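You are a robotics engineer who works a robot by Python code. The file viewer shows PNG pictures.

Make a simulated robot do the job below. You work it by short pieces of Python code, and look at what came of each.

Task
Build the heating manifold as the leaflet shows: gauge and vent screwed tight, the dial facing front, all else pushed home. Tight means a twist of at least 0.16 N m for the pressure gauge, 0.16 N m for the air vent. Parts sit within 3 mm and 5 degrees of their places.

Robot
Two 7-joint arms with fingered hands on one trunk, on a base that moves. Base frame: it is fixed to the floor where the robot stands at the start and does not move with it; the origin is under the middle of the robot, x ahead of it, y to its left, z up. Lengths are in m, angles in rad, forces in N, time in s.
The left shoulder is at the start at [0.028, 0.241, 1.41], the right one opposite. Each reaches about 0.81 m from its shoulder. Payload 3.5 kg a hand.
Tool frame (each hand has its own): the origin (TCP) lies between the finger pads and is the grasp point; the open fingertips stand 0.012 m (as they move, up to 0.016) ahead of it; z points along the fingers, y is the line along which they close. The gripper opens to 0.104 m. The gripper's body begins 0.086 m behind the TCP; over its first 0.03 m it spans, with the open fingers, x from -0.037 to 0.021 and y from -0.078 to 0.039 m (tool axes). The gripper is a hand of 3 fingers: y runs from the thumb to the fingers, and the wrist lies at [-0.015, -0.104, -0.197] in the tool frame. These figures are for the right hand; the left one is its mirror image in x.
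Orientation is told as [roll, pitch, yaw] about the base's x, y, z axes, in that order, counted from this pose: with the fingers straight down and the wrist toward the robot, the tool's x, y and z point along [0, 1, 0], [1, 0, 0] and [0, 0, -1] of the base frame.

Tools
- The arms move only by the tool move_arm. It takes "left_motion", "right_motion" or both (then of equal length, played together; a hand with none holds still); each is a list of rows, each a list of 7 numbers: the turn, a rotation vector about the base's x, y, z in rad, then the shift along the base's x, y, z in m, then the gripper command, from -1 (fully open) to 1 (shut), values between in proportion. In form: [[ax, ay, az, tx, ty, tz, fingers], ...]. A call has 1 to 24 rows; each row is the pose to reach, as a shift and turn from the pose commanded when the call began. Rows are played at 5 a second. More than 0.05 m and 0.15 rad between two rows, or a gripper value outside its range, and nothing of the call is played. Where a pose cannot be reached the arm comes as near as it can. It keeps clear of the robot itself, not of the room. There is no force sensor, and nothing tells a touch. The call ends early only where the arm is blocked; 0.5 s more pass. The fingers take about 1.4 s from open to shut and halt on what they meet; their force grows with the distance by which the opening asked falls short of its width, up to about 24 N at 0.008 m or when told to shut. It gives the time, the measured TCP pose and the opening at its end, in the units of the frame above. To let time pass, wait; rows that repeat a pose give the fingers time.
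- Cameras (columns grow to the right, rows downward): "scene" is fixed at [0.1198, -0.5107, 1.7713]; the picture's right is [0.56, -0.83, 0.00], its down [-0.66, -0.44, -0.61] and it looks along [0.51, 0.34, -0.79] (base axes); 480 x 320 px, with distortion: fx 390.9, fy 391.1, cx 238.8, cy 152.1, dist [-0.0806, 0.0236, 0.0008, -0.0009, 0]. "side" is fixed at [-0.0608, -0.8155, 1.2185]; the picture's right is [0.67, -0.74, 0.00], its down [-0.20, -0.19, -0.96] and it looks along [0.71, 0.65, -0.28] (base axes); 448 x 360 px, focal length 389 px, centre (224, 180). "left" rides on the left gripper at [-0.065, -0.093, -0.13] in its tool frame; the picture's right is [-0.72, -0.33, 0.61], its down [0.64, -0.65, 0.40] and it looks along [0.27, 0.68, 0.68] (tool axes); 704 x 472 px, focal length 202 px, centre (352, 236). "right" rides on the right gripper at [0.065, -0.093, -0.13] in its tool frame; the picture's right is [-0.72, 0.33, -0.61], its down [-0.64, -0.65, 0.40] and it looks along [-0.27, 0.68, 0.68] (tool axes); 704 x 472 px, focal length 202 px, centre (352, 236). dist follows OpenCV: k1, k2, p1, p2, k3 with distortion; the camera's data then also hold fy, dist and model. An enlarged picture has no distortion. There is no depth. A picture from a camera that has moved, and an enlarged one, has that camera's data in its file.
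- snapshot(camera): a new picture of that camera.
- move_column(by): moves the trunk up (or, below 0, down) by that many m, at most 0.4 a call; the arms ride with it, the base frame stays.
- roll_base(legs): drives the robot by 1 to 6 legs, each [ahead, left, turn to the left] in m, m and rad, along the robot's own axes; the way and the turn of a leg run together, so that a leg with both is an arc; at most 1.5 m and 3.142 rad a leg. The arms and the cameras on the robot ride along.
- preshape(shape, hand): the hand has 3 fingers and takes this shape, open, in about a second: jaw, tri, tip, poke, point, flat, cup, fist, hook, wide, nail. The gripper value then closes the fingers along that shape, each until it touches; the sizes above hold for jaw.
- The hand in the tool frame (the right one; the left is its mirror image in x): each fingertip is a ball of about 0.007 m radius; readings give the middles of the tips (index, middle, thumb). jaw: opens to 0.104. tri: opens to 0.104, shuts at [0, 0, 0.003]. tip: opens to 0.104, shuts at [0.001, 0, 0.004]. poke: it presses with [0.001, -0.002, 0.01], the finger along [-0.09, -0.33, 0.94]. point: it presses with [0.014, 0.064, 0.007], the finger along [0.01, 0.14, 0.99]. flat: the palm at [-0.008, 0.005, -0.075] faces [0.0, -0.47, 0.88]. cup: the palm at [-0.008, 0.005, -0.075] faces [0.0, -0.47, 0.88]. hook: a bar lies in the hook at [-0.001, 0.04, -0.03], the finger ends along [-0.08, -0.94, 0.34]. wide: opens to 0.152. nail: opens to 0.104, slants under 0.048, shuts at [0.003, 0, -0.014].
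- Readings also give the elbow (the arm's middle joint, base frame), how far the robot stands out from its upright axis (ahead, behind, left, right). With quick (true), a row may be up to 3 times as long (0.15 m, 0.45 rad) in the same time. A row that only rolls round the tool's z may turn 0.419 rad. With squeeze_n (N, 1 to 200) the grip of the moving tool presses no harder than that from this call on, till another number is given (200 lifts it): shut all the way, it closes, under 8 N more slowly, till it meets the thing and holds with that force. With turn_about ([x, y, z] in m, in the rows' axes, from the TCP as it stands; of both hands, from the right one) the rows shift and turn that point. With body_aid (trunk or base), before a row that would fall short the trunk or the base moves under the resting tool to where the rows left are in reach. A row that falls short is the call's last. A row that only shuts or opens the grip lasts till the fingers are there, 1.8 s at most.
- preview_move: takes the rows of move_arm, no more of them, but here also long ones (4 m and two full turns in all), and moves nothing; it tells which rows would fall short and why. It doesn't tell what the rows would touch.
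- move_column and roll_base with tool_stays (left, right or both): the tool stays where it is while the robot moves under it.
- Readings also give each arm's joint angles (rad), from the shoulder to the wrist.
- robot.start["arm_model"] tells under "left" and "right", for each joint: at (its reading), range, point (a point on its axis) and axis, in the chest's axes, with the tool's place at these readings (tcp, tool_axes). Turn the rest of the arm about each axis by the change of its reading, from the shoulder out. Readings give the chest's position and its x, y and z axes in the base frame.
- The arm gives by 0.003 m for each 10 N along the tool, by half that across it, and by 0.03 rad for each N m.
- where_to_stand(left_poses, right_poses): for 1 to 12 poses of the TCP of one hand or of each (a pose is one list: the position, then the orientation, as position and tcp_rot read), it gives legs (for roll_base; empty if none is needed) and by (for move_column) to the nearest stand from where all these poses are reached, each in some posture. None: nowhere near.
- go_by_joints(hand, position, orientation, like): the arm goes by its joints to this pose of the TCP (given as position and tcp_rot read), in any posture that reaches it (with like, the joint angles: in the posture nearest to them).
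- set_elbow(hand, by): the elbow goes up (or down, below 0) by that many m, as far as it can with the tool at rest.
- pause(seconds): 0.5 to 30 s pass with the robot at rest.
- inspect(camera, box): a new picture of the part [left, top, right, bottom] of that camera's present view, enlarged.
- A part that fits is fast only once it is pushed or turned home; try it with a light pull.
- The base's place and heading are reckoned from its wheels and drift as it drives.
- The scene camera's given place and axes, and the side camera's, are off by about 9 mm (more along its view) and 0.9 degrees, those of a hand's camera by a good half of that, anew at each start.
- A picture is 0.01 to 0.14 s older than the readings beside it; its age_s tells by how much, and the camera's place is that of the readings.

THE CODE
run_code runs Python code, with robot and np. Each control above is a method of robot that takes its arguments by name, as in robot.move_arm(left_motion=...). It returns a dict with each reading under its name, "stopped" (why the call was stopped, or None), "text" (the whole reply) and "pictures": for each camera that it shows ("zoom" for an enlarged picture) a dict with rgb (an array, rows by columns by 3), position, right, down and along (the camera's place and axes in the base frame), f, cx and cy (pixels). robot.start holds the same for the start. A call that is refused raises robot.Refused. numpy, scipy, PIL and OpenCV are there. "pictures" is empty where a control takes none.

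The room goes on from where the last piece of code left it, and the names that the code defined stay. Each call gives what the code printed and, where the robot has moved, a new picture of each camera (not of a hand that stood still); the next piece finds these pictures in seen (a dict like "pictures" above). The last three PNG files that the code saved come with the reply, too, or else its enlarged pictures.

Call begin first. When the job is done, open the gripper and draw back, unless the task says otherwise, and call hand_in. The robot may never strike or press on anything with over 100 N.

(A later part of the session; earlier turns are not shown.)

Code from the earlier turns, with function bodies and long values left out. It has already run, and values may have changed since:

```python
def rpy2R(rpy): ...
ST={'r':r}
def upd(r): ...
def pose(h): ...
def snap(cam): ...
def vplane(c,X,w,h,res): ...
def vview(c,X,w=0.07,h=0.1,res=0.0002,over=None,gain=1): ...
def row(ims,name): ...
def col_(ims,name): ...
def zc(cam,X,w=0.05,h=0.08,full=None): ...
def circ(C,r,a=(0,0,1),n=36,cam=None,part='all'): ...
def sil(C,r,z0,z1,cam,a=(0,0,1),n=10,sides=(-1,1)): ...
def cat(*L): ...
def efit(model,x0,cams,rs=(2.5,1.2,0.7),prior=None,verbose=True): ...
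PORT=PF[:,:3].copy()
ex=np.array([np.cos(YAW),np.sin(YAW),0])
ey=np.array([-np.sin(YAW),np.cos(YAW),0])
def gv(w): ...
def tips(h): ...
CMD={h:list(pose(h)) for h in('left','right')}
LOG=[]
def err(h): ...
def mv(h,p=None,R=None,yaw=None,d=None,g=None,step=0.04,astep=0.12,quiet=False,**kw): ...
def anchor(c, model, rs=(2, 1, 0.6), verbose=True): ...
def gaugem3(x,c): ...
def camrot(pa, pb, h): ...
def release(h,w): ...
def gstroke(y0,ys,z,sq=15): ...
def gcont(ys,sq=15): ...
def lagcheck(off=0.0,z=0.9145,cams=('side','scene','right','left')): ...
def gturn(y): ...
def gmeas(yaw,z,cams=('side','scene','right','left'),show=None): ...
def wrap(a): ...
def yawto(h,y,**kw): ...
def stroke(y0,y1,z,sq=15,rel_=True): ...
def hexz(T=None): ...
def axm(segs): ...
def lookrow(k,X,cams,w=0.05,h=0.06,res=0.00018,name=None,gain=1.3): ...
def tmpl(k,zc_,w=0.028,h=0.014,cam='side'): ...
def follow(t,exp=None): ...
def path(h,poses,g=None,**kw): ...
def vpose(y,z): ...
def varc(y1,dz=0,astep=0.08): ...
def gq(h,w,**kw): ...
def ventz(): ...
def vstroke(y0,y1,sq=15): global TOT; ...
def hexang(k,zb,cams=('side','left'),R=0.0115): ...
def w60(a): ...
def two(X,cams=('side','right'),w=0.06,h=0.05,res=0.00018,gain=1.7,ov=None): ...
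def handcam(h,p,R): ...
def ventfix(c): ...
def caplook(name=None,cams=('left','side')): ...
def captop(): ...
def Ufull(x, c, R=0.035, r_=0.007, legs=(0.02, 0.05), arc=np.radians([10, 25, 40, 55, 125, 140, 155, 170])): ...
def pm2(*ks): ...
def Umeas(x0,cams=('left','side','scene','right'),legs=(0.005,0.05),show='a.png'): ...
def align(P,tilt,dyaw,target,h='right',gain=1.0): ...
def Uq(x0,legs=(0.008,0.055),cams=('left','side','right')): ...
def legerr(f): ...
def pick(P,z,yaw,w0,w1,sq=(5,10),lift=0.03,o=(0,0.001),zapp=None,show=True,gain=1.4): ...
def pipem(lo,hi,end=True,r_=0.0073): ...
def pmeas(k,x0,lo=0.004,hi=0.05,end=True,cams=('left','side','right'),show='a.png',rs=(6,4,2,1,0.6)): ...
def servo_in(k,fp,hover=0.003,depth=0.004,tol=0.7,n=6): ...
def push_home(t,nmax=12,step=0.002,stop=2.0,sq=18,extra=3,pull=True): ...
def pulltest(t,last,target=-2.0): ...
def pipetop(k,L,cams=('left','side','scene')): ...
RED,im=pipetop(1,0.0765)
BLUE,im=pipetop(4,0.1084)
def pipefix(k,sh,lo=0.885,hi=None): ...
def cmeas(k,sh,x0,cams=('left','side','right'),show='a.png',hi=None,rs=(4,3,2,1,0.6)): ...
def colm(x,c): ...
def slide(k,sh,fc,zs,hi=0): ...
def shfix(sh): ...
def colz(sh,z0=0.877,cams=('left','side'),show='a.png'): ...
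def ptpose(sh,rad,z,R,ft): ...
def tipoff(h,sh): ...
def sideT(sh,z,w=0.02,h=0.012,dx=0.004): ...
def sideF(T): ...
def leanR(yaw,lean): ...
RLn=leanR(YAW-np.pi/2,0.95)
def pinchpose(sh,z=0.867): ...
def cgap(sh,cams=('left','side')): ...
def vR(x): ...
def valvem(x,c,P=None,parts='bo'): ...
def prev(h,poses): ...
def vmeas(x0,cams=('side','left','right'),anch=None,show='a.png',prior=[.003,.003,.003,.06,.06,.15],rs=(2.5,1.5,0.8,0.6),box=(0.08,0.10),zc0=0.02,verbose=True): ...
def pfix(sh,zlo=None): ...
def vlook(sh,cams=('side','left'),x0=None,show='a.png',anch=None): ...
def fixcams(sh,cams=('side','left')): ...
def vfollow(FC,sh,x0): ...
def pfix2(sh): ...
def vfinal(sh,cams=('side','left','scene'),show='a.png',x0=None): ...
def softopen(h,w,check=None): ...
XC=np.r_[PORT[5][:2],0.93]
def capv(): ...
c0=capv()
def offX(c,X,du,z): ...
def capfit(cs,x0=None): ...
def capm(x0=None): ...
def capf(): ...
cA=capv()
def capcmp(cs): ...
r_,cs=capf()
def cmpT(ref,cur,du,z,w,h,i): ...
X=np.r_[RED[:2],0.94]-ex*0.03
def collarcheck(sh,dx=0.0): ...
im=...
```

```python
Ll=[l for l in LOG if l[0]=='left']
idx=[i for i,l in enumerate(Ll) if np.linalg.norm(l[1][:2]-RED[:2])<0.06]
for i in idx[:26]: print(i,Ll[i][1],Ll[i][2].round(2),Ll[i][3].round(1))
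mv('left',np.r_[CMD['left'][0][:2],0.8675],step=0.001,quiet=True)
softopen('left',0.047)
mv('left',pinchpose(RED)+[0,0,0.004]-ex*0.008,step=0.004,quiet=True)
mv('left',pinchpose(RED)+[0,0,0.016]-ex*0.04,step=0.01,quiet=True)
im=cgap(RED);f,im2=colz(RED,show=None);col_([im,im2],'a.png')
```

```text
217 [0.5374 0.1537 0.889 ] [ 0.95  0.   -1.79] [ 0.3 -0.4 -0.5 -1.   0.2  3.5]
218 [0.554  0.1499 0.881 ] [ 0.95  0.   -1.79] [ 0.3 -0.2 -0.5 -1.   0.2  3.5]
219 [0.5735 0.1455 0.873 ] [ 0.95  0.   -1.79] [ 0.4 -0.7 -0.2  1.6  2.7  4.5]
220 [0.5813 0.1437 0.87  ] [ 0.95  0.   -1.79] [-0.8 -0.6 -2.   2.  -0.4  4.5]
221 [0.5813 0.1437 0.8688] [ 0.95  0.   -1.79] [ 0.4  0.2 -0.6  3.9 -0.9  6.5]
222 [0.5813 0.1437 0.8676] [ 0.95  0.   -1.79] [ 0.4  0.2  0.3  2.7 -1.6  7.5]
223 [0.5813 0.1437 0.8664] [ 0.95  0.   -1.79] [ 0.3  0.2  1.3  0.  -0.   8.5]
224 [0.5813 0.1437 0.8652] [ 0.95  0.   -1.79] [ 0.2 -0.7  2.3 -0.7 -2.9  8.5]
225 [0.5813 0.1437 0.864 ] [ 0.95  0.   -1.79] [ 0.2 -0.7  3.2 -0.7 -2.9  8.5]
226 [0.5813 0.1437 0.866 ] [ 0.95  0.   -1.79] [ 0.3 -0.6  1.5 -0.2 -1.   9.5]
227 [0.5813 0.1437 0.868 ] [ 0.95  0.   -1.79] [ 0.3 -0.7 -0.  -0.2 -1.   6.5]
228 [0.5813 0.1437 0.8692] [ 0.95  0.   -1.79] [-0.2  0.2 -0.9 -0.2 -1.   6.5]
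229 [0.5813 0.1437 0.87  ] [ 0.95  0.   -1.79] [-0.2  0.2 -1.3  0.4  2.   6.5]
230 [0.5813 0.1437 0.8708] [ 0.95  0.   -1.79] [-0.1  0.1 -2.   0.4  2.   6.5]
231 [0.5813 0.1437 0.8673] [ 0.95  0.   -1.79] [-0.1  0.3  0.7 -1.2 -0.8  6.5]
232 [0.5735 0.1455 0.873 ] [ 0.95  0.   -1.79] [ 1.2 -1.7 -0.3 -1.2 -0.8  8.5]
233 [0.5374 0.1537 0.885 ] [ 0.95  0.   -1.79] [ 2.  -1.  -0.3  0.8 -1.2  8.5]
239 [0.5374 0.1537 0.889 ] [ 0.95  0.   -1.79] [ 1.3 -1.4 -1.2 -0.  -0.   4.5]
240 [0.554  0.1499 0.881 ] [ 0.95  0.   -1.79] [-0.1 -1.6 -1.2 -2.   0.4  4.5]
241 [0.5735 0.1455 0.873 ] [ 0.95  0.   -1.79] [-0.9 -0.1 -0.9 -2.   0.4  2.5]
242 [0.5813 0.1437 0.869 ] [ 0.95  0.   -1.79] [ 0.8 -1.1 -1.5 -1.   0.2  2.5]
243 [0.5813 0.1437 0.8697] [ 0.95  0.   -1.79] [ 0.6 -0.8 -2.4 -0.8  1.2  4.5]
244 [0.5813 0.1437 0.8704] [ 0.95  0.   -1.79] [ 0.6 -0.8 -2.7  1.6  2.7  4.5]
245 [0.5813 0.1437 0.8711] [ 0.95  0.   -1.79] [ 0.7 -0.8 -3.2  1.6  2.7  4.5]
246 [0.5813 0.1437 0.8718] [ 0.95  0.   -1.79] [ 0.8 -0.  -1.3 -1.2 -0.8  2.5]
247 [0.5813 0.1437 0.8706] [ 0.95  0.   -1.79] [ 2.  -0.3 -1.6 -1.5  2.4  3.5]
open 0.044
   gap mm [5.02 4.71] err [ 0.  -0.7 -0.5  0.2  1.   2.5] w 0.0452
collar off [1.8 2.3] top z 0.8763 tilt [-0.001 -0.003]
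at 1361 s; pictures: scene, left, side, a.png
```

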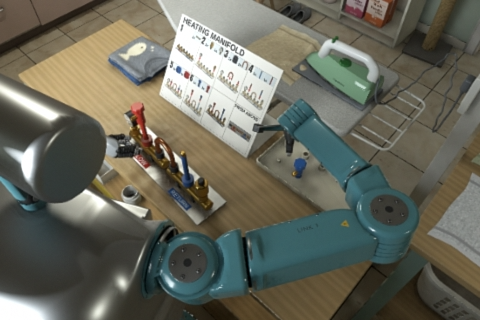

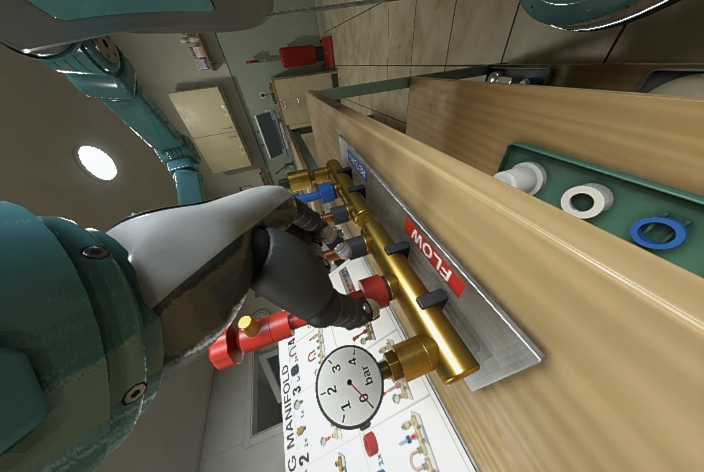

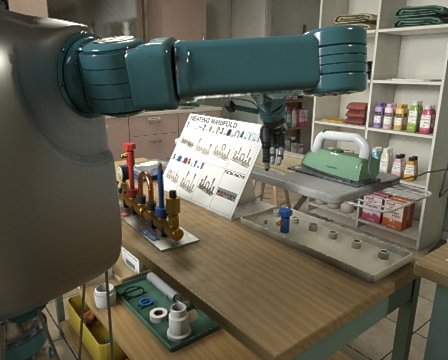

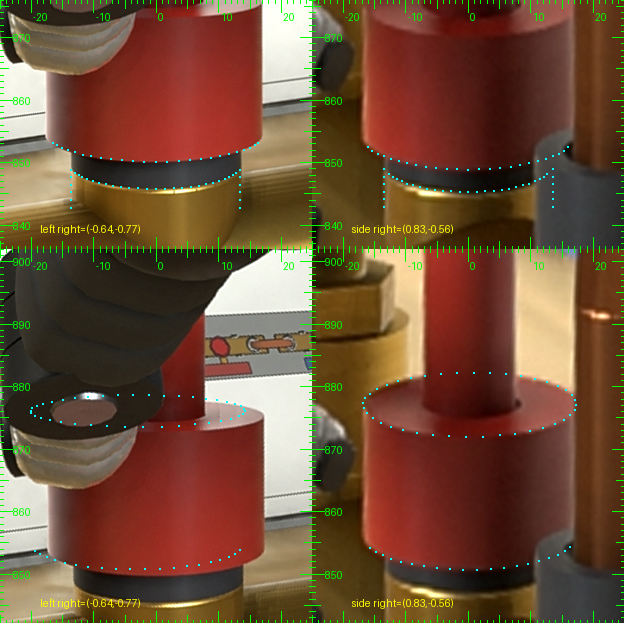

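```python
def brass(sh): return lambda cc: cat(circ([*sh[:2],0.8497],0.0135,cam=cc,part='near',n=50),sil([*sh[:2],0],0.0135,0.843,0.8525,cc,n=10))
def cpose(sh,cams=('left','side')):
    cs=[anchor(zc(n,np.r_[sh[:2],0.86],0.03,0.04),brass(sh),rs=(2.2,1.2,0.6),verbose=False) for n in cams];out=[];ims=[]
    for c in cs:
        u=vplane(c,np.r_[sh[:2],0.86],0.02,0.02,0.0001)['u']
        def m(x,c):
            B=np.r_[sh[:2],x[1]]+u*x[0];return cat(circ(B,0.0171,cam=c,part='near',n=50),sil(B,0.0171,0.001,0.007,c,n=8))
        f=efit(m,[0,0.855],[c],rs=(1.8,1.0,0.5),prior=[.002,.002],verbose=False);out.append([round(f[0]*1000,2),round((f[1]-0.8497)*1000,2)])
        ims.append(vview(c,np.r_[sh[:2],0.866],0.05,0.05,0.00016,over=m(f,c)[0],gain=1.3))
    print('   collar (side shift, gap)',np.array(out).tolist(),'err',err('left').round(1));return row(ims,None)
im=cpose(RED);im2=cpose(BLUE);row([im,im2],'a.png')
for i,l in enumerate(Ll[:217]):
    if l[1][2]<0.93 and np.linalg.norm(l[1][:2]-RED[:2])<0.12: print(i,l[1],l[2].round(2),l[3].round(1))
```

```text
2 -0.9 -1.7 -2.7  3. ]
26 [0.5987 0.2064 0.9204] [ 0.    0.   -1.58] [ 0.2 -0.9 -1.   0.   2.   1. ]
30 [0.5987 0.2064 0.9206] [0.  0.  1.6] [ 0.3 -0.  -0.6 -3.  -0.1 -2.2]
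31 [0.5987 0.2064 0.9202] [0.  0.  0.5] [0.7 1.3 0.5 1.7 3.2 7. ]
32 [0.5987 0.2064 0.9199] [ 0.   0.  -0.5] [ 1.7 -1.6 -0.6 -2.2  2.3  2. ]
33 [0.5987 0.2064 0.9196] [ 0.    0.   -1.58] [ 1.2 -1.3  0.2 -0.  -1.   2. ]
37 [0.5987 0.2064 0.9194] [0.   0.   1.57] [ 0.3 -0.1  1.1 -5.   3.  -3.9]
38 [0.5987 0.2064 0.9192] [0.  0.  0.9] [-0.1  0.1  0.8  1.1  3.   6. ]
39 [0.5987 0.2064 0.919 ] [0.  0.  0.3] [ 0.9 -0.2 -1.   2.9  4.   1. ]
40 [0.5987 0.2064 0.9188] [ 0.    0.   -0.22] [ 0.7 -0.2 -1.1  4.6  2.1  7. ]
41 [0.5987 0.2064 0.9188] [ 0.    0.   -0.38] [ 0.7 -0.4 -1.   1.9  4.6 -2. ]
42 [0.5987 0.2064 0.9187] [ 0.   0.  -0.6] [ 1.1 -0.2 -1.   1.7  2.5 -3. ]
43 [0.5987 0.2064 0.9186] [ 0.  0. -1.] [ 0.8 -0.3 -0.9  0.   0.   4. ]
44 [0.5987 0.2064 0.9184] [ 0.    0.   -1.58] [ 1.2 -1.1  0.1 -0.  -1.   4. ]
48 [0.5987 0.2064 0.9188] [0.   0.   1.62] [ 1.  -1.1 -0.1 -3.8 -5.2 -4.4]
49 [0.5987 0.2064 0.9186] [0. 0. 1.] [-0.2 -0.1 -0.6 -1.4 -0.3  3. ]
50 [0.5987 0.2064 0.9184] [0.  0.  0.4] [-0.2  0.2 -0.5 -1.2  2.8 -1. ]
51 [0.5987 0.2064 0.9182] [ 0.   0.  -0.2] [ 0.3  0.2 -0.6  0.2  1.   1. ]
52 [0.5987 0.2064 0.9181] [ 0.   0.  -0.7] [ 1.5 -0.8 -1.  -0.6 -0.8 -1. ]
53 [0.5987 0.2064 0.9179] [ 0.    0.   -1.15] [ 1.8 -1.  -0.9 -2.9 -5.7  5. ]
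54 [0.5987 0.2064 0.9178] [ 0.    0.   -1.58] [ 1.1 -2.1  0.8  2.  -1.  11. ]
58 [0.5987 0.2064 0.9177] [ 0.    0.   -1.32] [ 0.6 -0.2 -0.9 -1.2  0.7  3.6]
59 [0.5987 0.2064 0.918 ] [ 0.    0.   -0.35] [ 2.1 -0.2  0.8 -1.  -2.8 -4.3]
60 [0.5987 0.2064 0.9183] [0.   0.   0.63] [ 1.9 -0.5  0.7 -2.2 -0.4  3.9]
61 [0.5987 0.2064 0.9185] [0.  0.  1.6] [ 1.7 -0.3  0.5 -5.   0.8  4. ]
65 [0.5987 0.2064 0.9186] [ 0.    0.   -1.58] [-0.8 -2.4  0.2  1.   2.  -1.7]
66 [0.5987 0.2064 0.9189] [ 0.    0.   -0.52] [ 0.6 -1.3 -1.4 -2.1  2.4 -4.4]
67 [0.5987 0.2064 0.9192] [0.   0.   0.54] [ 2.3 -0.3 -1.4 -2.1 -2.4  2.8]
68 [0.5987 0.2064 0.9195] [0.  0.  1.6] [ 0.9 -0.3 -0.2 -1.9 -4.1 -6. ]
72 [0.5987 0.2064 0.9194] [ 0.    0.   -1.58] [ 1.7 -2.3 -0.1 -3.   2.  -2. ]
73 [0.5987 0.2064 0.9198] [ 0.    0.   -0.52] [ 1.3 -1.2 -0.2 -2.7 -0.7  0.3]
74 [0.5987 0.2064 0.9201] [0.   0.   0.54] [ 1.8 -0.7 -0.3 -3.8 -3.4  1.7]
75 [0.5987 0.2064 0.9204] [0.  0.  1.6] [ 0.3  0.4 -0.3 -5.   0.8  2. ]
79 [0.5987 0.2064 0.9205] [ 0.    0.   -1.53] [ 0.5 -0.3 -0.3  1.  -1.   2.5]
80 [0.5987 0.2064 0.9208] [ 0.    0.   -0.49] [ 0.9 -1.4  0.2 -4.1 -1.2 -2.3]
81 [0.5987 0.2064 0.9211] [0.   0.   0.56] [ 1.4 -0.1  0.9 -2.2 -0.2 -1.2]
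82 [0.5987 0.2064 0.9214] [0.  0.  1.6] [ 1.1  0.2  0.8  2.  -0.9 -1. ]
86 [0.5987 0.2064 0.9213] [ 0.    0.   -1.57] [ 0.6 -0.4  1.1 -2.  -2.   4.6]
87 [0.5987 0.2064 0.9216] [ 0.    0.   -0.51] [ 0.1 -0.5  0.1  1.4  0.4  2.4]
88 [0.5987 0.2064 0.9219] [0.   0.   0.54] [ 0.2 -0.1  0.  -3.4 -2.1 -1.8]
89 [0.5987 0.2064 0.9222] [0.  0.  1.6] [ 0.3  0.3 -0.3 -5.1  2.9 -4. ]
93 [0.5987 0.2064 0.9222] [ 0.    0.   -1.55] [ 1.  -0.7 -1.1 -2.   1.  -0.1]
94 [0.5987 0.2064 0.9225] [ 0.    0.   -0.54] [ 1.3 -1.9  0.2 -0.2 -2.2  1.2]
95 [0.5987 0.2064 0.9228] [0.   0.   0.48] [ 0.9 -1.   0.1 -6.2 -1.  -0.4]
96 [0.5987 0.2064 0.9231] [0.  0.  1.5] [ 1.9  1.3 -0.2 -2.2 -2.9  3. ]
97 [0.5987 0.2064 0.9251] [0.  0.  1.5] [ 1.9  1.3 -2.1 -5.9  1.4  6. ]
98 [0.5987 0.2064 0.9251] [0.   0.   1.62] [ 1.5  1.4 -2.1 -2.   0.9 -3. ]
99 [0.5987 0.2064 0.9251] [0.   0.   1.74] [ 0.5  0.2 -1.9  0.7  2.1 -5. ]
100 [0.5987 0.2064 0.9251] [0.   0.   1.86] [ 1.9 -0.4 -1.  -1.3 -2.5 -1. ]
101 [0.5987 0.2064 0.9291] [0.   0.   1.86] [ 1.3 -0.7 -0.2 -4.2 -3.3  1. ]
102 [0.5987 0.2064 0.9291] [ 0.    0.   -0.23] [ 1.2 -1.1 -0.6  5.6  1.8  1. ]
103 [0.5987 0.2064 0.9261] [ 0.    0.   -0.23] [ 1.2  0.9 -0.7  3.6  2.2  3. ]
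104 [0.5987 0.2064 0.9249] [ 0.    0.   -0.23] [ 0.5 -0.8  1.3  3.6  2.2  1. ]
105 [0.5987 0.2064 0.9237] [ 0.    0.   -0.23] [ 0.9 -2.2 -0.4  3.6  2.2  1. ]
106 [0.5987 0.2064 0.9225] [ 0.    0.   -0.23] [ 0.8 -2.2  0.7  3.4  1.3  1. ]
107 [0.5987 0.2064 0.9213] [ 0.    0.   -0.23] [ 1.2 -2.   1.7  3.4  1.3  1. ]
108 [0.5987 0.2064 0.9221] [ 0.    0.   -0.23] [ 1.2 -2.1  1.   3.6  2.2  1. ]
109 [0.5987 0.2064 0.9219] [ 0.   0.  -0.9] [ 0.8 -2.2  1.1  0.2  1.4  6. ]
110 [0.5987 0.2064 0.9217] [ 0.    0.   -1.58] [ 0.3 -1.8  0.  -1.  -1.  -1. ]
114 [0.5987 0.2064 0.9228] [0.   0.   1.55] [ 0.6 -0.6  0.1 -2.  -1.   3.9]
115 [0.5987 0.2064 0.9225] [0.   0.   0.51] [ 0.2  0.4 -1.5  2.6  1.5  0.3]
116 [0.5987 0.2064 0.9222] [ 0.    0.   -0.54] [ 0.8 -0.2 -1.2  0.7  3.1  0.6]
117 [0.5987 0.2064 0.9219] [ 0.    0.   -1.58] [ 1.1 -1.4 -0.5  2.  -1.   4. ]
121 [0.5987 0.2064 0.9218] [0.   0.   1.59] [ 0.2 -0.   0.  -3.1  4.  -2.7]
122 [0.5987 0.2064 0.9215] [0.   0.   0.53] [ 0.4 -0.   0.3  3.1  0.7 -1.8]
123 [0.5987 0.2064 0.9212] [ 0.    0.   -0.52] [ 0.3 -0.2  0.4  1.7 -1.   2.1]
124 [0.5987 0.2064 0.9209] [ 0.    0.   -1.58] [ 1.2 -1.2 -0.8  5.  -1.   1. ]
128 [0.5987 0.2064 0.9211] [0.   0.   1.58] [ 0.7 -0.8  0.2 -0.   1.   0.1]
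129 [0.5987 0.2064 0.9207] [0.   0.   0.53] [ 0.5 -0.2  0.2  1.1  4.1  2.1]
130 [0.5987 0.2064 0.9204] [ 0.    0.   -0.53] [ 1.5 -0.3 -0.6  1.   1.7  5. ]
131 [0.5987 0.2064 0.9201] [ 0.    0.   -1.58] [ 2.4 -0.7 -0.2  1.  -6.   5. ]
135 [0.5987 0.2064 0.92  ] [0.   0.   1.58] [ 1.3 -0.1  0.5 -6.  -1.1 -2.4]
136 [0.5987 0.2064 0.9197] [0.   0.   0.53] [ 1.4 -0.1  0.3  0.4  1.4  3.4]
137 [0.5987 0.2064 0.9194] [ 0.    0.   -0.53] [ 0.5 -1.1  2.   0.3  4.5 -2.8]
138 [0.5987 0.2064 0.9191] [ 0.    0.   -1.58] [ 0.7 -1.3  2.1 -1.  -2.   6. ]
142 [0.5987 0.2064 0.9193] [0.   0.   1.62] [ 1.4 -1.6  0.1 -4.9 -1.2  3.9]
143 [0.5987 0.2064 0.919 ] [0.   0.   0.55] [-0.4 -0.8 -0.8 -0.3 -1.4  4.2]
144 [0.5987 0.2064 0.9187] [ 0.    0.   -0.51] [-0.2 -0.9 -0.7 -0.9  0.5 -0.4]
145 [0.5987 0.2064 0.9184] [ 0.    0.   -1.58] [ 0.6 -0.5  0.3  3.   3.   7. ]
149 [0.5987 0.2064 0.9181] [0.   0.   1.57] [-0.3  0.3 -0.7  2.   4.  -0.1]
150 [0.5987 0.2064 0.9179] [0.  0.  0.7] [ 0.6 -0.1  0.5  3.9  4.6  6. ]
151 [0.5987 0.2064 0.9178] [0.   0.   0.35] [ 1.1  0.5 -0.5  2.2 -0.2  7. ]
152 [0.5987 0.2064 0.9177] [0.  0.  0.1] [ 1.3  0.7 -0.4 -1.  -0.1  8. ]
153 [0.5987 0.2064 0.9176] [ 0.   0.  -0.1] [ 1.   1.9 -1.   2.8 -2.3  8. ]
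154 [0.5987 0.2064 0.9176] [ 0.    0.   -0.25] [ 1.1  2.  -1.1  0.5 -2.2  9. ]
155 [0.5987 0.2064 0.9176] [ 0.    0.   -0.38] [ 1.3  1.7 -0.8 -1.7 -1.5 11. ]
156 [0.5987 0.2064 0.9176] [ 0.    0.   -0.12] [ 2.  -0.7  1.5 -3.   0.3  5.4]
157 [0.5987 0.2064 0.9176] [ 0.    0.   -0.21] [ 1.2 -1.2  1.3 -0.6  2.2  4.4]
158 [0.5987 0.2064 0.9176] [ 0.   0.  -0.3] [ 1.2 -0.7  1.4 -1.2 -0.7  8.4]
159 [0.5987 0.2064 0.9176] [ 0.    0.   -0.34] [ 0.7 -1.4  1.3  4.4  0.6  8.4]
160 [0.5987 0.2064 0.9176] [ 0.    0.   -0.39] [ 0.7 -1.5  1.2 -4.4  5.   8.4]
161 [0.5987 0.2064 0.9176] [ 0.    0.   -0.43] [ 0.9 -1.6  1.1 -2.6 -1.  11.4]
169 [0.5041 0.1754 0.899 ] [ 0.    0.   -0.22] [ 0.5 -2.9 -0.6 -2.   4.6  1. ]
170 [0.5095 0.1741 0.8847] [ 0.   -0.25 -0.22] [ 0.3 -0.7 -0.4  2.1  4.7  1.2]
171 [0.5135 0.1738 0.8734] [ 0.   -0.25 -0.22] [ 0.7 -0.3 -0.5  2.1  4.7  1.2]
172 [0.5135 0.1738 0.8699] [ 0.   -0.25 -0.22] [-0.5 -0.7 -0.5  2.1  4.7  1.2]
173 [0.5135 0.1738 0.8684] [ 0.   -0.25 -0.22] [-0.4 -1.4 -0.5  2.1  4.7  1.2]
174 [0.5135 0.1738 0.8669] [ 0.   -0.25 -0.22] [ 0.7 -1.5 -0.6  1.6  2.7  1.2]
175 [0.5135 0.1738 0.8654] [ 0.   -0.25 -0.22] [-0.2 -0.2  0.1  0.4  2.  -0. ]
176 [0.5135 0.1738 0.8639] [ 0.   -0.25 -0.22] [-0.8 -0.3  1.1 -3.  -4.4 -1.5]
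177 [0.5135 0.1738 0.8624] [ 0.   -0.25 -0.22] [-0.4 -1.3  0.7 -3.5 -6.4 -3.5]
178 [0.5135 0.1738 0.8609] [ 0.   -0.25 -0.22] [ 0.1 -1.4  2.4 -3.7 -7.4  0.5]
179 [0.5135 0.1738 0.8594] [ 0.   -0.25 -0.22] [  0.7  -2.1   5.1  -8.7 -16.5  -0.3]
180 [0.5135 0.1738 0.8714] [ 0.   -0.25 -0.22] [-0.8 -1.4 -1.9  1.6  6.8  1. ]
181 [0.4989 0.1771 0.8814] [ 0.   -0.25 -0.22] [-0.6 -0.4 -0.1  1.6  6.8  1. ]
at 1361 s; pictures: a.png
```

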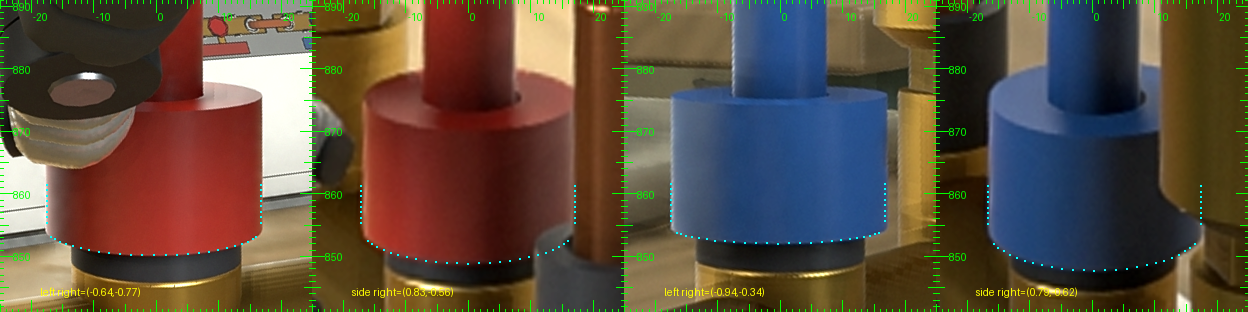

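```python
im=cpose(RED);im2=cpose(BLUE)
mv('left',pinchpose(RED,0.892)-ex*0.035,step=0.008,quiet=True)
gq('left',0.026,squeeze_n=8)
mv('left',pinchpose(RED,0.892)-ex*0.012,step=0.006,quiet=True)
mv('left',pinchpose(RED,0.890),step=0.004)
gq('left',0.017,squeeze_n=8);upd(robot.pause(seconds=0.5));print(ST['r']['left_grip_width'])
T=tips('left')[[0,2]]-np.r_[RED[:2],0];print('front',(T@ex*1000).round(1),'along',(T@ey*1000).round(1),'z',T[:,2])
X=np.r_[RED[:2],0.885]
row([vview(zc(n,X,0.07,0.07),X,0.08,0.07,0.00018,gain=1.3) for n in ('left','side','scene')],'a.png')
```

```text
collar (side shift, gap) [[-0.38, 5.03], [0.01, 4.65]] err [ 0.  -0.7 -0.5  0.2  1.   2.5]
   collar (side shift, gap) [[-0.37, 5.02], [0.34, 4.6]] err [ 0.  -0.7 -0.5  0.2  1.   2.5]
left cmd [0.5813 0.1437 0.892 ] [ 0.95   0.    -1.795] err [ 1.4 -1.3 -0.9 -2.7  1.6  4.5] w 0.0253
0.0181
front [2. 1.] along [-16.8  15.6] z [0.8885 0.8894]
at 1367 s; pictures: scene, left, side, a.png
```

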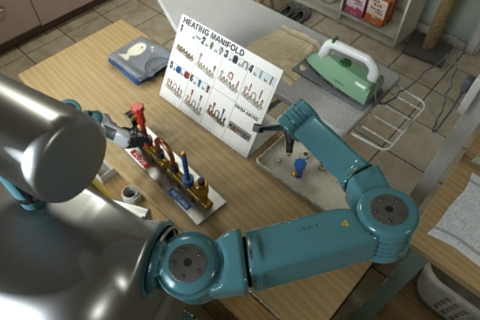

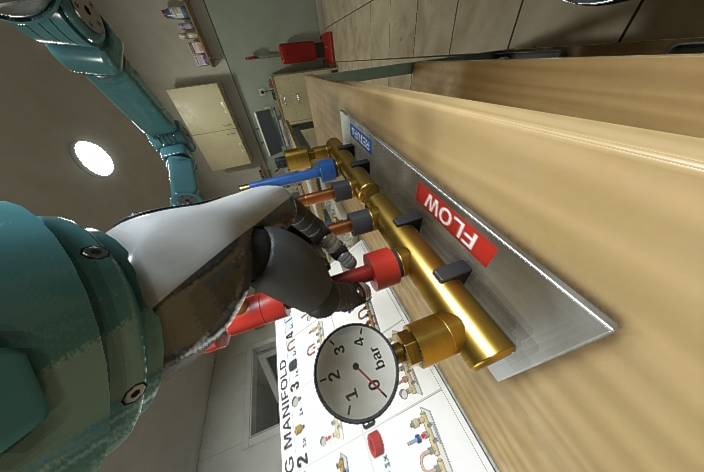

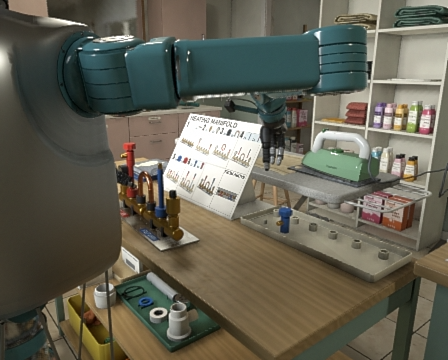

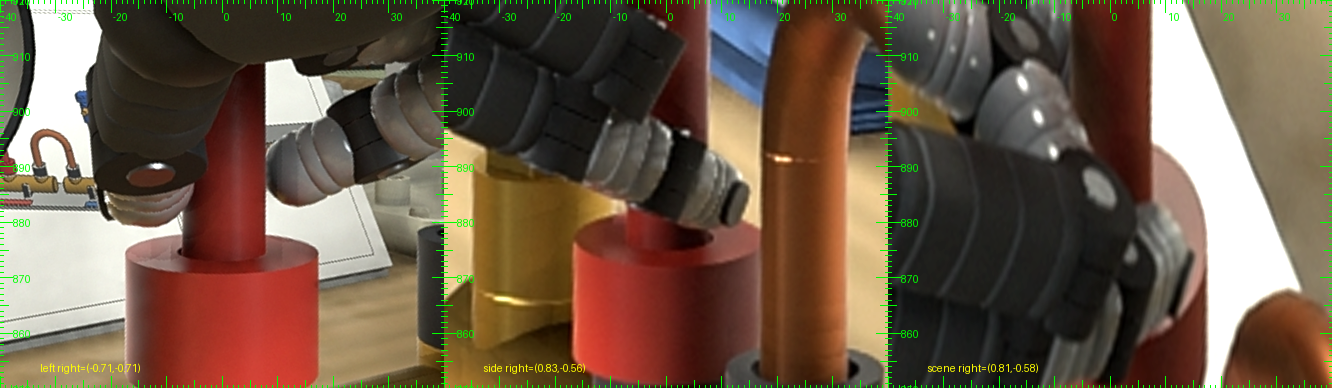

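```python
gq('left',0.0152,squeeze_n=8);upd(robot.pause(seconds=0.5));print(ST['r']['left_grip_width'])
mv('left',d=ey*0.0005-ex*0.001+[0,0,-0.003],step=0.0015,quiet=True)
def tipinfo(sh):
    T=tips('left')[[0,2]]-np.r_[sh[:2],0];print('front',(T@ex*1000).round(1),'along',(T@ey*1000).round(1),'z',T[:,2])
tipinfo(RED);I=[cpose(RED)]
for i in range(10):
    mv('left',d=[0,0,-0.001],step=0.001,quiet=True);im=cpose(RED)
    if err('left')[2]>3.0: break
tipinfo(RED);print(CMD['left'][0]);I.append(im);col_(I,'a.png')
```

```text
0.0158
front [ 0.2 -1.9] along [-12.8  16.3] z [0.8845 0.8852]
   collar (side shift, gap) [[-0.33, 5.07], [-0.05, 4.67]] err [ 0.3  0.5 -1.9  1.  -0.2  3.5]
   collar (side shift, gap) [[-0.37, 5.01], [-0.05, 4.65]] err [ 0.7 -0.  -1.9  2.2  0.5  4.5]
   collar (side shift, gap) [[-0.35, 5.02], [-0.03, 4.66]] err [ 1.  -1.8 -0.6  2.2  0.5  4.5]
   collar (side shift, gap) [[-0.35, 5.01], [-0.02, 4.67]] err [ 1.  -1.8  0.3  2.2  0.5  4.5]
   collar (side shift, gap) [[-0.37, 4.97], [-0.12, 4.68]] err [ 0.3 -1.1 -0.   2.2  0.5  4.5]
   collar (side shift, gap) [[-0.06, 5.17], [-0.2, 4.76]] err [ 0.1 -1.3  0.6 -1.   0.2  3.5]
   collar (side shift, gap) [[-0.03, 5.16], [-0.22, 4.76]] err [-0.  -1.2  1.6 -1.   0.2  3.5]
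   collar (side shift, gap) [[0.06, 5.14], [-0.21, 4.74]] err [ 1.  -1.4  1.4  0.3 -3.1  3.5]
   collar (side shift, gap) [[0.03, 5.16], [-0.2, 4.73]] err [ 1.1 -1.5  2.1 -3.6 -2.3  3.6]
   collar (side shift, gap) [[0.04, 5.17], [-0.21, 4.73]] err [ 1.  -1.4  3.  -4.  -4.2  0.6]
   collar (side shift, gap) [[-0.01, 5.19], [-0.22, 4.72]] err [ 1.  -1.1  3.9 -3.9 -8.3  3.6]
front [ 1.  -0.4] along [-14.2  13.9] z [0.881  0.8835]
[0.5804 0.1444 0.879 ]
at 1375 s; pictures: scene, left, side, a.png
```

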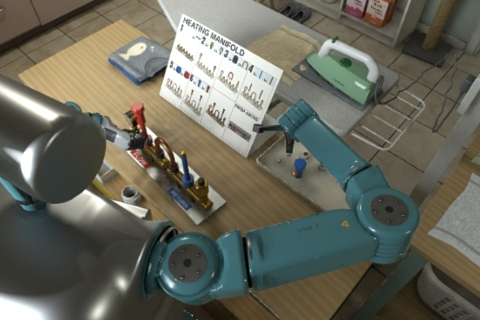

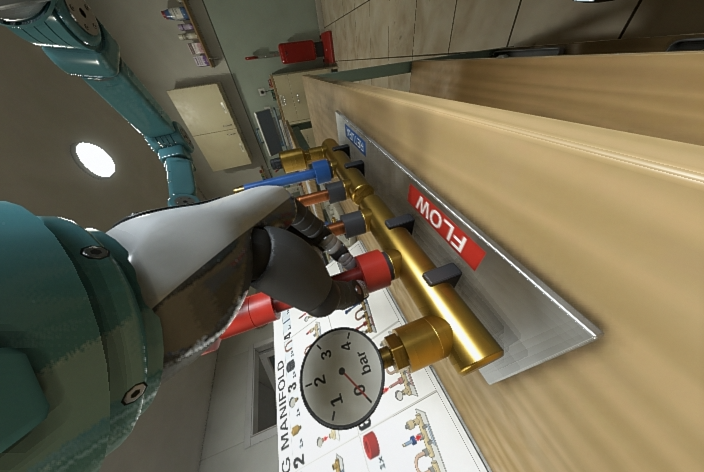

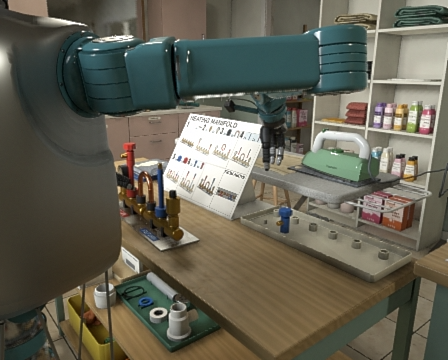

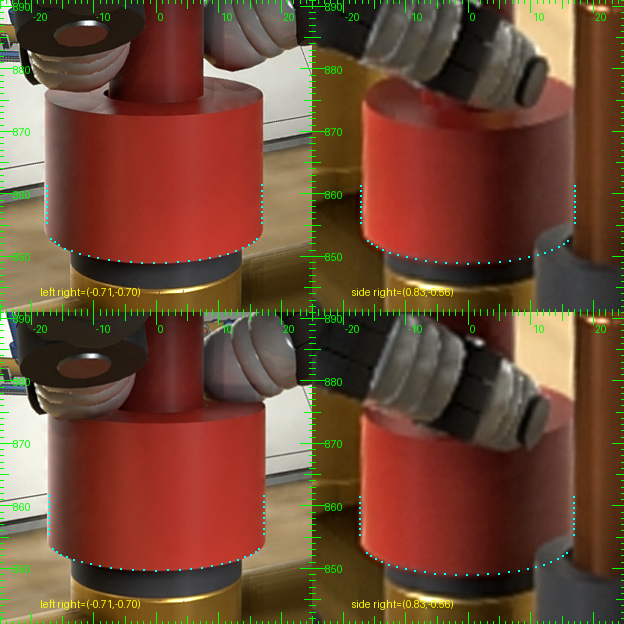

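```python
mv('left',d=[0,0,0.010],step=0.001,quiet=True);cpose(RED)
gq('left',0.028,squeeze_n=8)
mv('left',pinchpose(RED,0.892)-ex*0.045,step=0.006,quiet=True);im=cpose(RED)
mv('left',pinchpose(BLUE,0.892)-ex*0.045,step=0.025,quiet=True)
mv('left',pinchpose(BLUE,0.892)-ex*0.014,step=0.006,quiet=True)
mv('left',pinchpose(BLUE,0.890)-ex*0.001,step=0.004);tipinfo(BLUE)
e=err('left');mv('left',d=-np.r_[e[:2]/1000*0.7,0],step=0.002,quiet=True)
gq('left',0.0162,squeeze_n=8);upd(robot.pause(seconds=0.5));print(ST['r']['left_grip_width']);tipinfo(BLUE)
im2=cpose(BLUE)
X=np.r_[BLUE[:2],0.885]
col_([row([im,im2],None),row([vview(zc(n,X,0.07,0.07),X,0.08,0.07,0.00018,gain=1.3) for n in ('left','side','scene')],None)],'a.png')
```

```text
collar (side shift, gap) [[0.02, 5.15], [-0.19, 4.73]] err [ 1.6  0.1 -2.1 -1.7  1.4  1.5]
   collar (side shift, gap) [[-0.01, 5.13], [-0.21, 4.76]] err [-0.2  1.1 -1.  -1.7  1.4  1.5]
left cmd [ 0.5361 -0.0513  0.892 ] [ 0.95   0.    -1.795] err [ 0.2 -0.5 -0.1  0.  -0.   2.5] w 0.0301
front [-0.1 -1.5] along [-21.7  22.3] z [0.8897 0.8905]
0.0151
front [-1.6 -0.9] along [-12.8  14.5] z [0.8891 0.8888]
   collar (side shift, gap) [[0.08, 5.14], [0.35, 4.59]] err [ 0.5 -0.5 -1.3  0.2  1.   5.5]
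at 1389 s; pictures: scene, left, side, a.png
```

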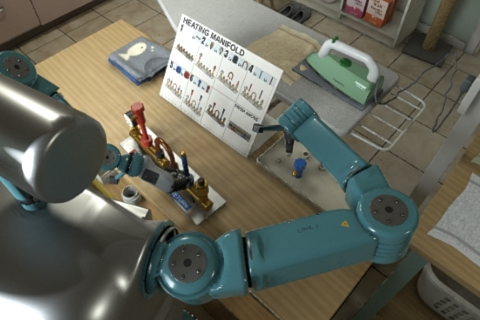

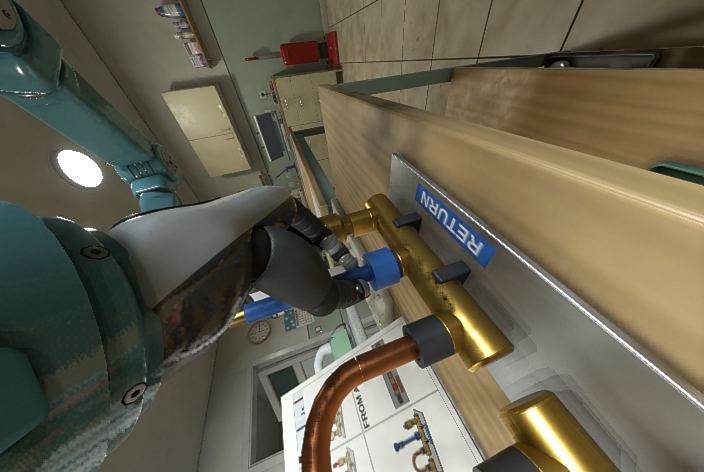

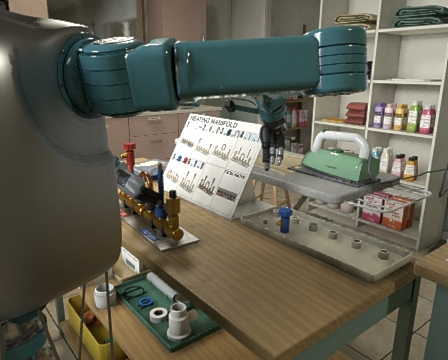

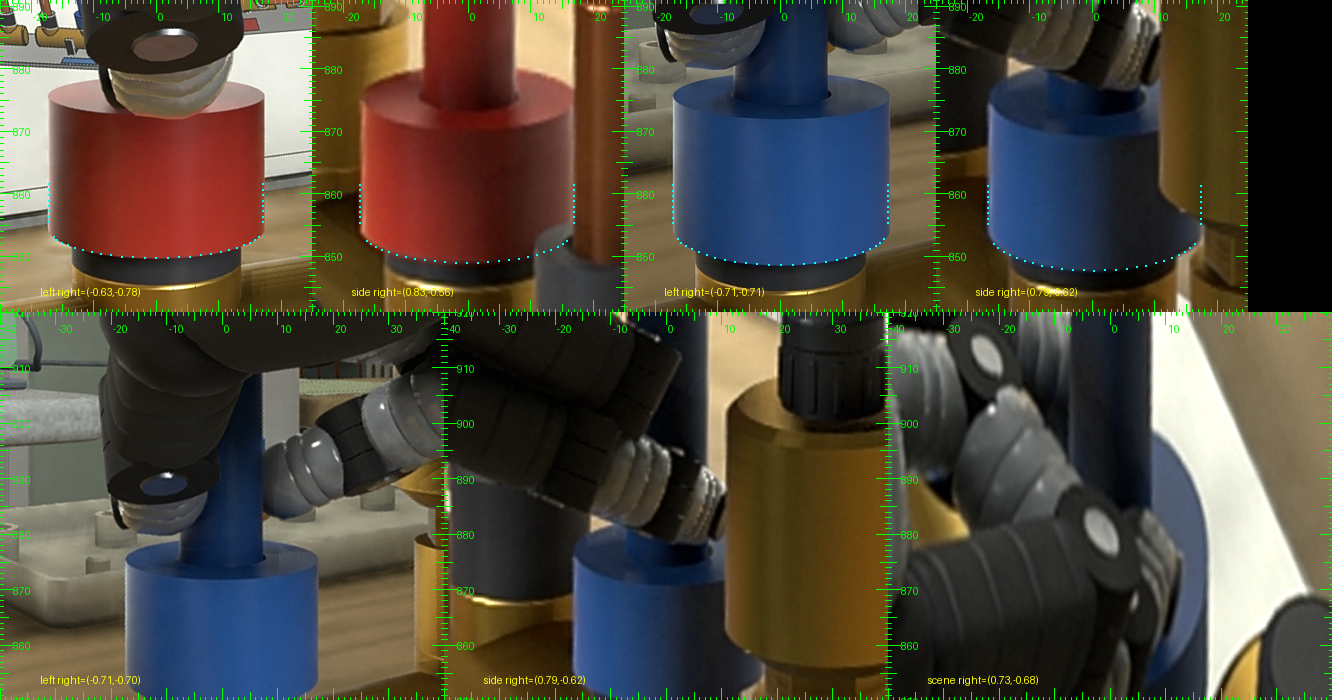

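```python
gq('left',0.0172,squeeze_n=8);upd(robot.pause(seconds=0.5));print(ST['r']['left_grip_width']);tipinfo(BLUE)
mv('left',d=[0,0,-0.003],step=0.0015,quiet=True);I=[cpose(BLUE)]
for i in range(11):
    mv('left',d=[0,0,-0.001],step=0.001,quiet=True);im=cpose(BLUE)
    if err('left')[2]>2.8: break
tipinfo(BLUE);I.append(im)
mv('left',d=[0,0,0.006],step=0.001,quiet=True)
gq('left',0.028,squeeze_n=8)
mv('left',d=[0,0,0.005],step=0.002,quiet=True)
mv('left',pinchpose(BLUE,0.892)-ex*0.045,step=0.006,quiet=True);I.append(cpose(BLUE));col_(I,'a.png')
```

```text
0.0174
front [-1.1 -1.1] along [-13.5  16. ] z [0.8879 0.8887]
   collar (side shift, gap) [[0.09, 5.15], [0.35, 4.58]] err [ 0.2 -0.1 -0.9  0.2  1.   5.5]
   collar (side shift, gap) [[0.03, 5.13], [0.38, 4.59]] err [-0.2 -0.2 -0.5  1.2  0.8  2.5]
   collar (side shift, gap) [[0.04, 5.32], [0.37, 4.62]] err [ 0.  -0.2 -1.1 -0.5  2.2  2.5]
   collar (side shift, gap) [[0.08, 5.13], [0.35, 4.58]] err [ 0.2 -1.  -0.3  1.4  1.7  2.5]
   collar (side shift, gap) [[0.03, 5.19], [-0.21, 4.87]] err [ 0.  -1.1  0.7 -2.6 -2.5  4.6]
   collar (side shift, gap) [[0.03, 5.19], [-0.12, 4.86]] err [ 0.1 -1.2  1.7 -2.6 -2.5  4.6]
   collar (side shift, gap) [[-0.02, 5.18], [-0.15, 4.86]] err [ 0.6 -1.1  2.3 -3.8 -3.2  5.6]
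   collar (side shift, gap) [[-0.01, 5.18], [-0.22, 4.87]] err [ 0.5 -1.3  3.3 -7.4 -5.5  2.6]
front [-1.4 -1.5] along [-13.1  12.5] z [0.883  0.8843]
   collar (side shift, gap) [[-0.05, 5.12], [-0.19, 4.89]] err [ 0.3 -0.3 -1.1  1.  -0.2  4.5]
at 1401 s; pictures: scene, left, side, a.png
```

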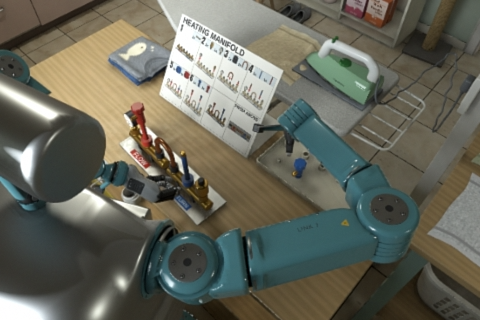

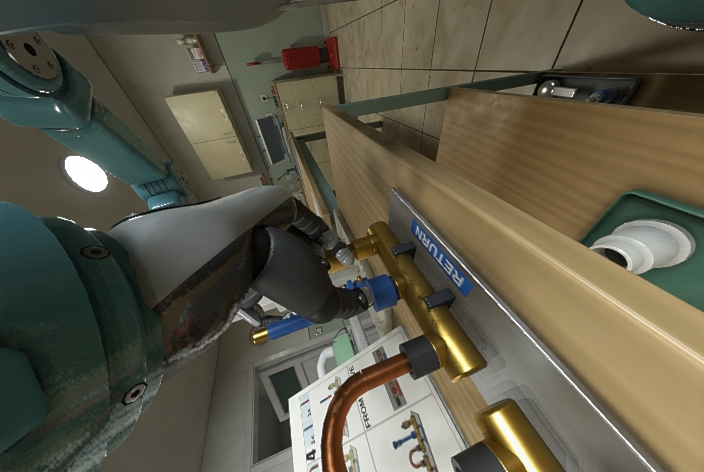

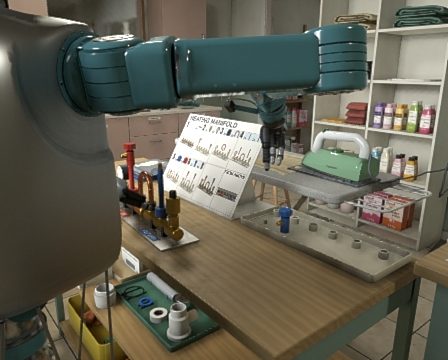

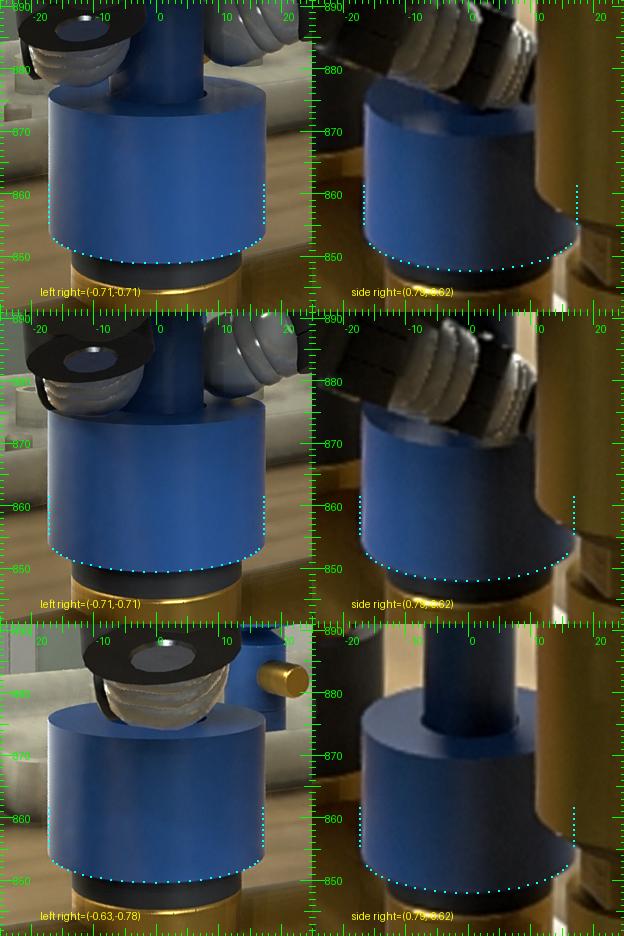

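```python
def silfit(c,B,r,z0,z1,n=16):
    u=vplane(c,np.r_[B[:2],(z0+z1)/2],0.02,0.02,0.0001)['u']
    f=efit(lambda x,cc: sil(np.r_[B[:2],0]+u*x[0],x[1],z0,z1,cc,n=n),[0,r],[c],rs=(2.2,1.0,0.5,0.4),prior=[.003,.002],verbose=False);return f*1000
def capconc(c):
    a=silfit(c,PORT[5],0.018,0.889,0.901);b=silfit(c,PORT[5],0.018,0.904,0.917);d=silfit(c,PORT[5],0.0088,0.9348,0.9382);e=silfit(c,PORT[5],0.0092,0.9255,0.9325)
    ref=b[0]+(b[0]-a[0])*0.0
    print(c['cam'],'vent low %.2f high %.2f (r %.2f) | cap band %.2f (r %.2f) ribs %.2f (r %.2f) | rel band %.2f ribs %.2f'%(a[0],b[0],b[1],d[0],d[1],e[0],e[1],d[0]-ref,e[0]-ref))
for nm,cc_ in (('c0',c0),('cA',cA),('last',cs)):
    print(nm)
    for c in cc_: capconc(c)
print('now')
ims=[]
for n in ('side','scene','right'):
    c=zc(n,XC,0.05,0.07);capconc(c);ims.append(vview(c,XC-[0,0,0.01],0.05,0.06,0.00014,gain=1.5))
row(ims,'a.png')
```

```text
c0
side vent low -0.18 high -0.19 (r 17.61) | cap band 1.04 (r 8.33) ribs 1.74 (r 7.80) | rel band 1.24 ribs 1.94
left vent low -1.74 high -1.75 (r 18.00) | cap band -0.53 (r 7.70) ribs -1.68 (r 9.35) | rel band 1.23 ribs 0.08
cA
side vent low -0.19 high -0.21 (r 17.59) | cap band 0.31 (r 8.88) ribs 0.37 (r 9.31) | rel band 0.53 ribs 0.58
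left vent low -1.71 high -1.73 (r 18.00) | cap band -1.57 (r 9.00) ribs -1.42 (r 9.40) | rel band 0.17 ribs 0.31
last
side vent low -0.20 high -0.24 (r 17.57) | cap band 0.23 (r 8.79) ribs 0.34 (r 9.27) | rel band 0.47 ribs 0.58
left vent low -1.73 high -1.75 (r 17.99) | cap band -1.57 (r 8.99) ribs -1.44 (r 9.34) | rel band 0.17 ribs 0.31
now
side vent low -0.23 high -0.24 (r 17.57) | cap band 0.22 (r 8.78) ribs 0.35 (r 9.24) | rel band 0.46 ribs 0.59
scene vent low -0.09 high 0.22 (r 17.66) | cap band 0.41 (r 8.90) ribs 0.42 (r 9.19) | rel band 0.19 ribs 0.20
Traceback (most recent call last):
  File "code175", line 14, in <module>
    c=zc(n,XC,0.05,0.07);capconc(c);ims.append(vview(c,XC-[0,0,0.01],0.05,0.06,0.00014,gain=1.5))
                         ~~~~~~~^^^
  File "code175", line 5, in capconc
    a=silfit(c,PORT[5],0.018,0.889,0.901);b=silfit(c,PORT[5],0.018,0.904,0.917);d=silfit(c,PORT[5],0.0088,0.9348,0.9382);e=silfit(c,PORT[5],0.0092,0.9255,0.9325)
  File "code175", line 2, in silfit
    u=vplane(c,np.r_[B[:2],(z0+z1)/2],0.02,0.02,0.0001)['u']
      ~~~~~~^^^^^^^^^^^^^^^^^^^^^^^^^^^^^^^^^^^^^^^^^^^
  File "code25", line 24, in vplane
    a=np.array(X)-c['position'];a[2]=0;a=unit(a);u=np.array([a[1],-a[0],0])
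                  ~^^^^^^^^^^^^
TypeError: 'NoneType' object is not subscriptable
at 1401 s; pictures: 3565_zoom.png, 3567_zoom.png
```

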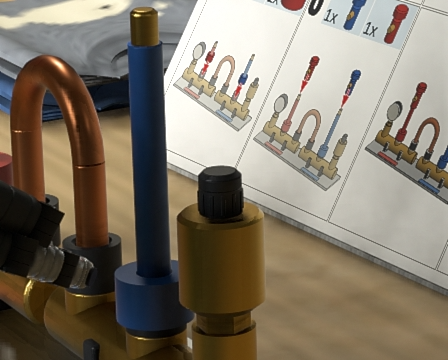

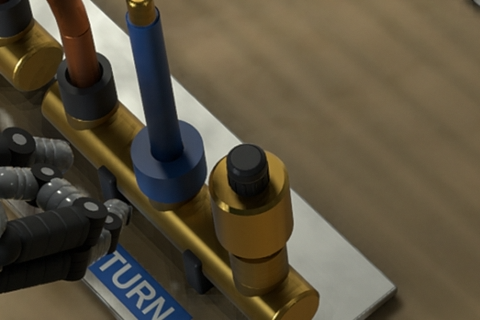

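```python
mv('left',pinchpose(RED,0.892)-ex*0.05,step=0.025,quiet=True)
mv('left',[0.50,0.20,0.93],step=0.02,quiet=True)
gq('left',0.012)
mv('left',[0.48,0.27,0.97],rpy2R([0.3,0,-1.4]),step=0.025,quiet=True)
mv('left',[0.46,0.31,0.97],rpy2R([-0.2,-0.12,-0.9]),step=0.025,quiet=True)
mv('right',[0.62,-0.2,1.04],yaw=0.1,g=gv(0.031),step=0.025,quiet=True)
mv('right',np.r_[PORT[5][:2],1.03]-ey*0.01,step=0.02,quiet=True)
mv('right',np.r_[PORT[5][:2],0.97],step=0.015,quiet=True)
FCc={n:(snap(n),) for n in ('side','left')}
cB=capv()
def capst(ref=None,tag=''):
    ref=ref or cB;c=capv()
    vs=cmpT(ref,c,0.012,0.916,0.014,0.006,0);vl=cmpT(ref,c,-0.001,0.915,0.04,0.006,1)
    ts=cmpT(ref,c,0.002,0.9395,0.008,0.0045,0);tl=cmpT(ref,c,-0.0005,0.9400,0.010,0.006,1)
    rs=cmpT(ref,c,0.004,0.9265,0.006,0.009,0);rl=cmpT(ref,c,-0.001,0.9265,0.010,0.009,1)
    print(tag,'top side',(ts[:2]-vs[:2]).round(2),ts[2],'left',(tl[:2]-vl[:2]).round(2),tl[2],'| ribs side',(rs[:2]-vs[:2]).round(2),rs[2],'left',(rl[:2]-vl[:2]).round(2),rl[2],'| z %.4f'%CMD['right'][0][2],err('right')[:3].round(1))
    return row([vview(k,XC,0.04,0.036,0.0001,gain=1.8) for k in c],None)
GC=np.array([0.5252,-0.1166,0.9385])
mv('right',GC+[0,0,0.014],step=0.008,quiet=True);mv('right',GC+[0,0,0.006],step=0.005,quiet=True);mv('right',GC,step=0.004)
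gq('right',0.021,squeeze_n=1.5);upd(robot.pause(seconds=0.5));I=[capst(tag='open ')]
gq('right',0.0,squeeze_n=1.5);upd(robot.pause(seconds=1.0));capst(tag='grip ')
mv('right',yaw=0.0,astep=0.04,quiet=True);I.append(capst(tag='twist'))
col_(I,'a.png')
```

```text
right cmd [ 0.5252 -0.1166  0.9385] [0.  0.  0.1] err [ 1.   0.4 -0.9  1.4 -3.9  2. ] w 0.0303
open  top side [0.01 0.03] 1.0 left [ 0.06 -0.04] 0.79 | ribs side [-0.03  0.  ] 0.89 left [-0.01  0.01] 0.95 | z 0.9385 [ 0.9  0.2 -0.7]
grip  top side [0.07 0.02] 0.99 left [ 0.2  -0.07] 0.6 | ribs side [-0.03 -0.17] 0.8 left [ 1.23 -0.83] 0.76 | z 0.9385 [ 0.7  0.2 -0.5]
twist top side [0.04 0.02] 0.99 left [ 0.08 -0.06] 0.66 | ribs side [-0.03 -0.3 ] 0.84 left [-0.08 -0.23] 0.78 | z 0.9385 [-0.7  0.7 -0.1]
at 1422 s; pictures: scene, right, left, side, a.png
```

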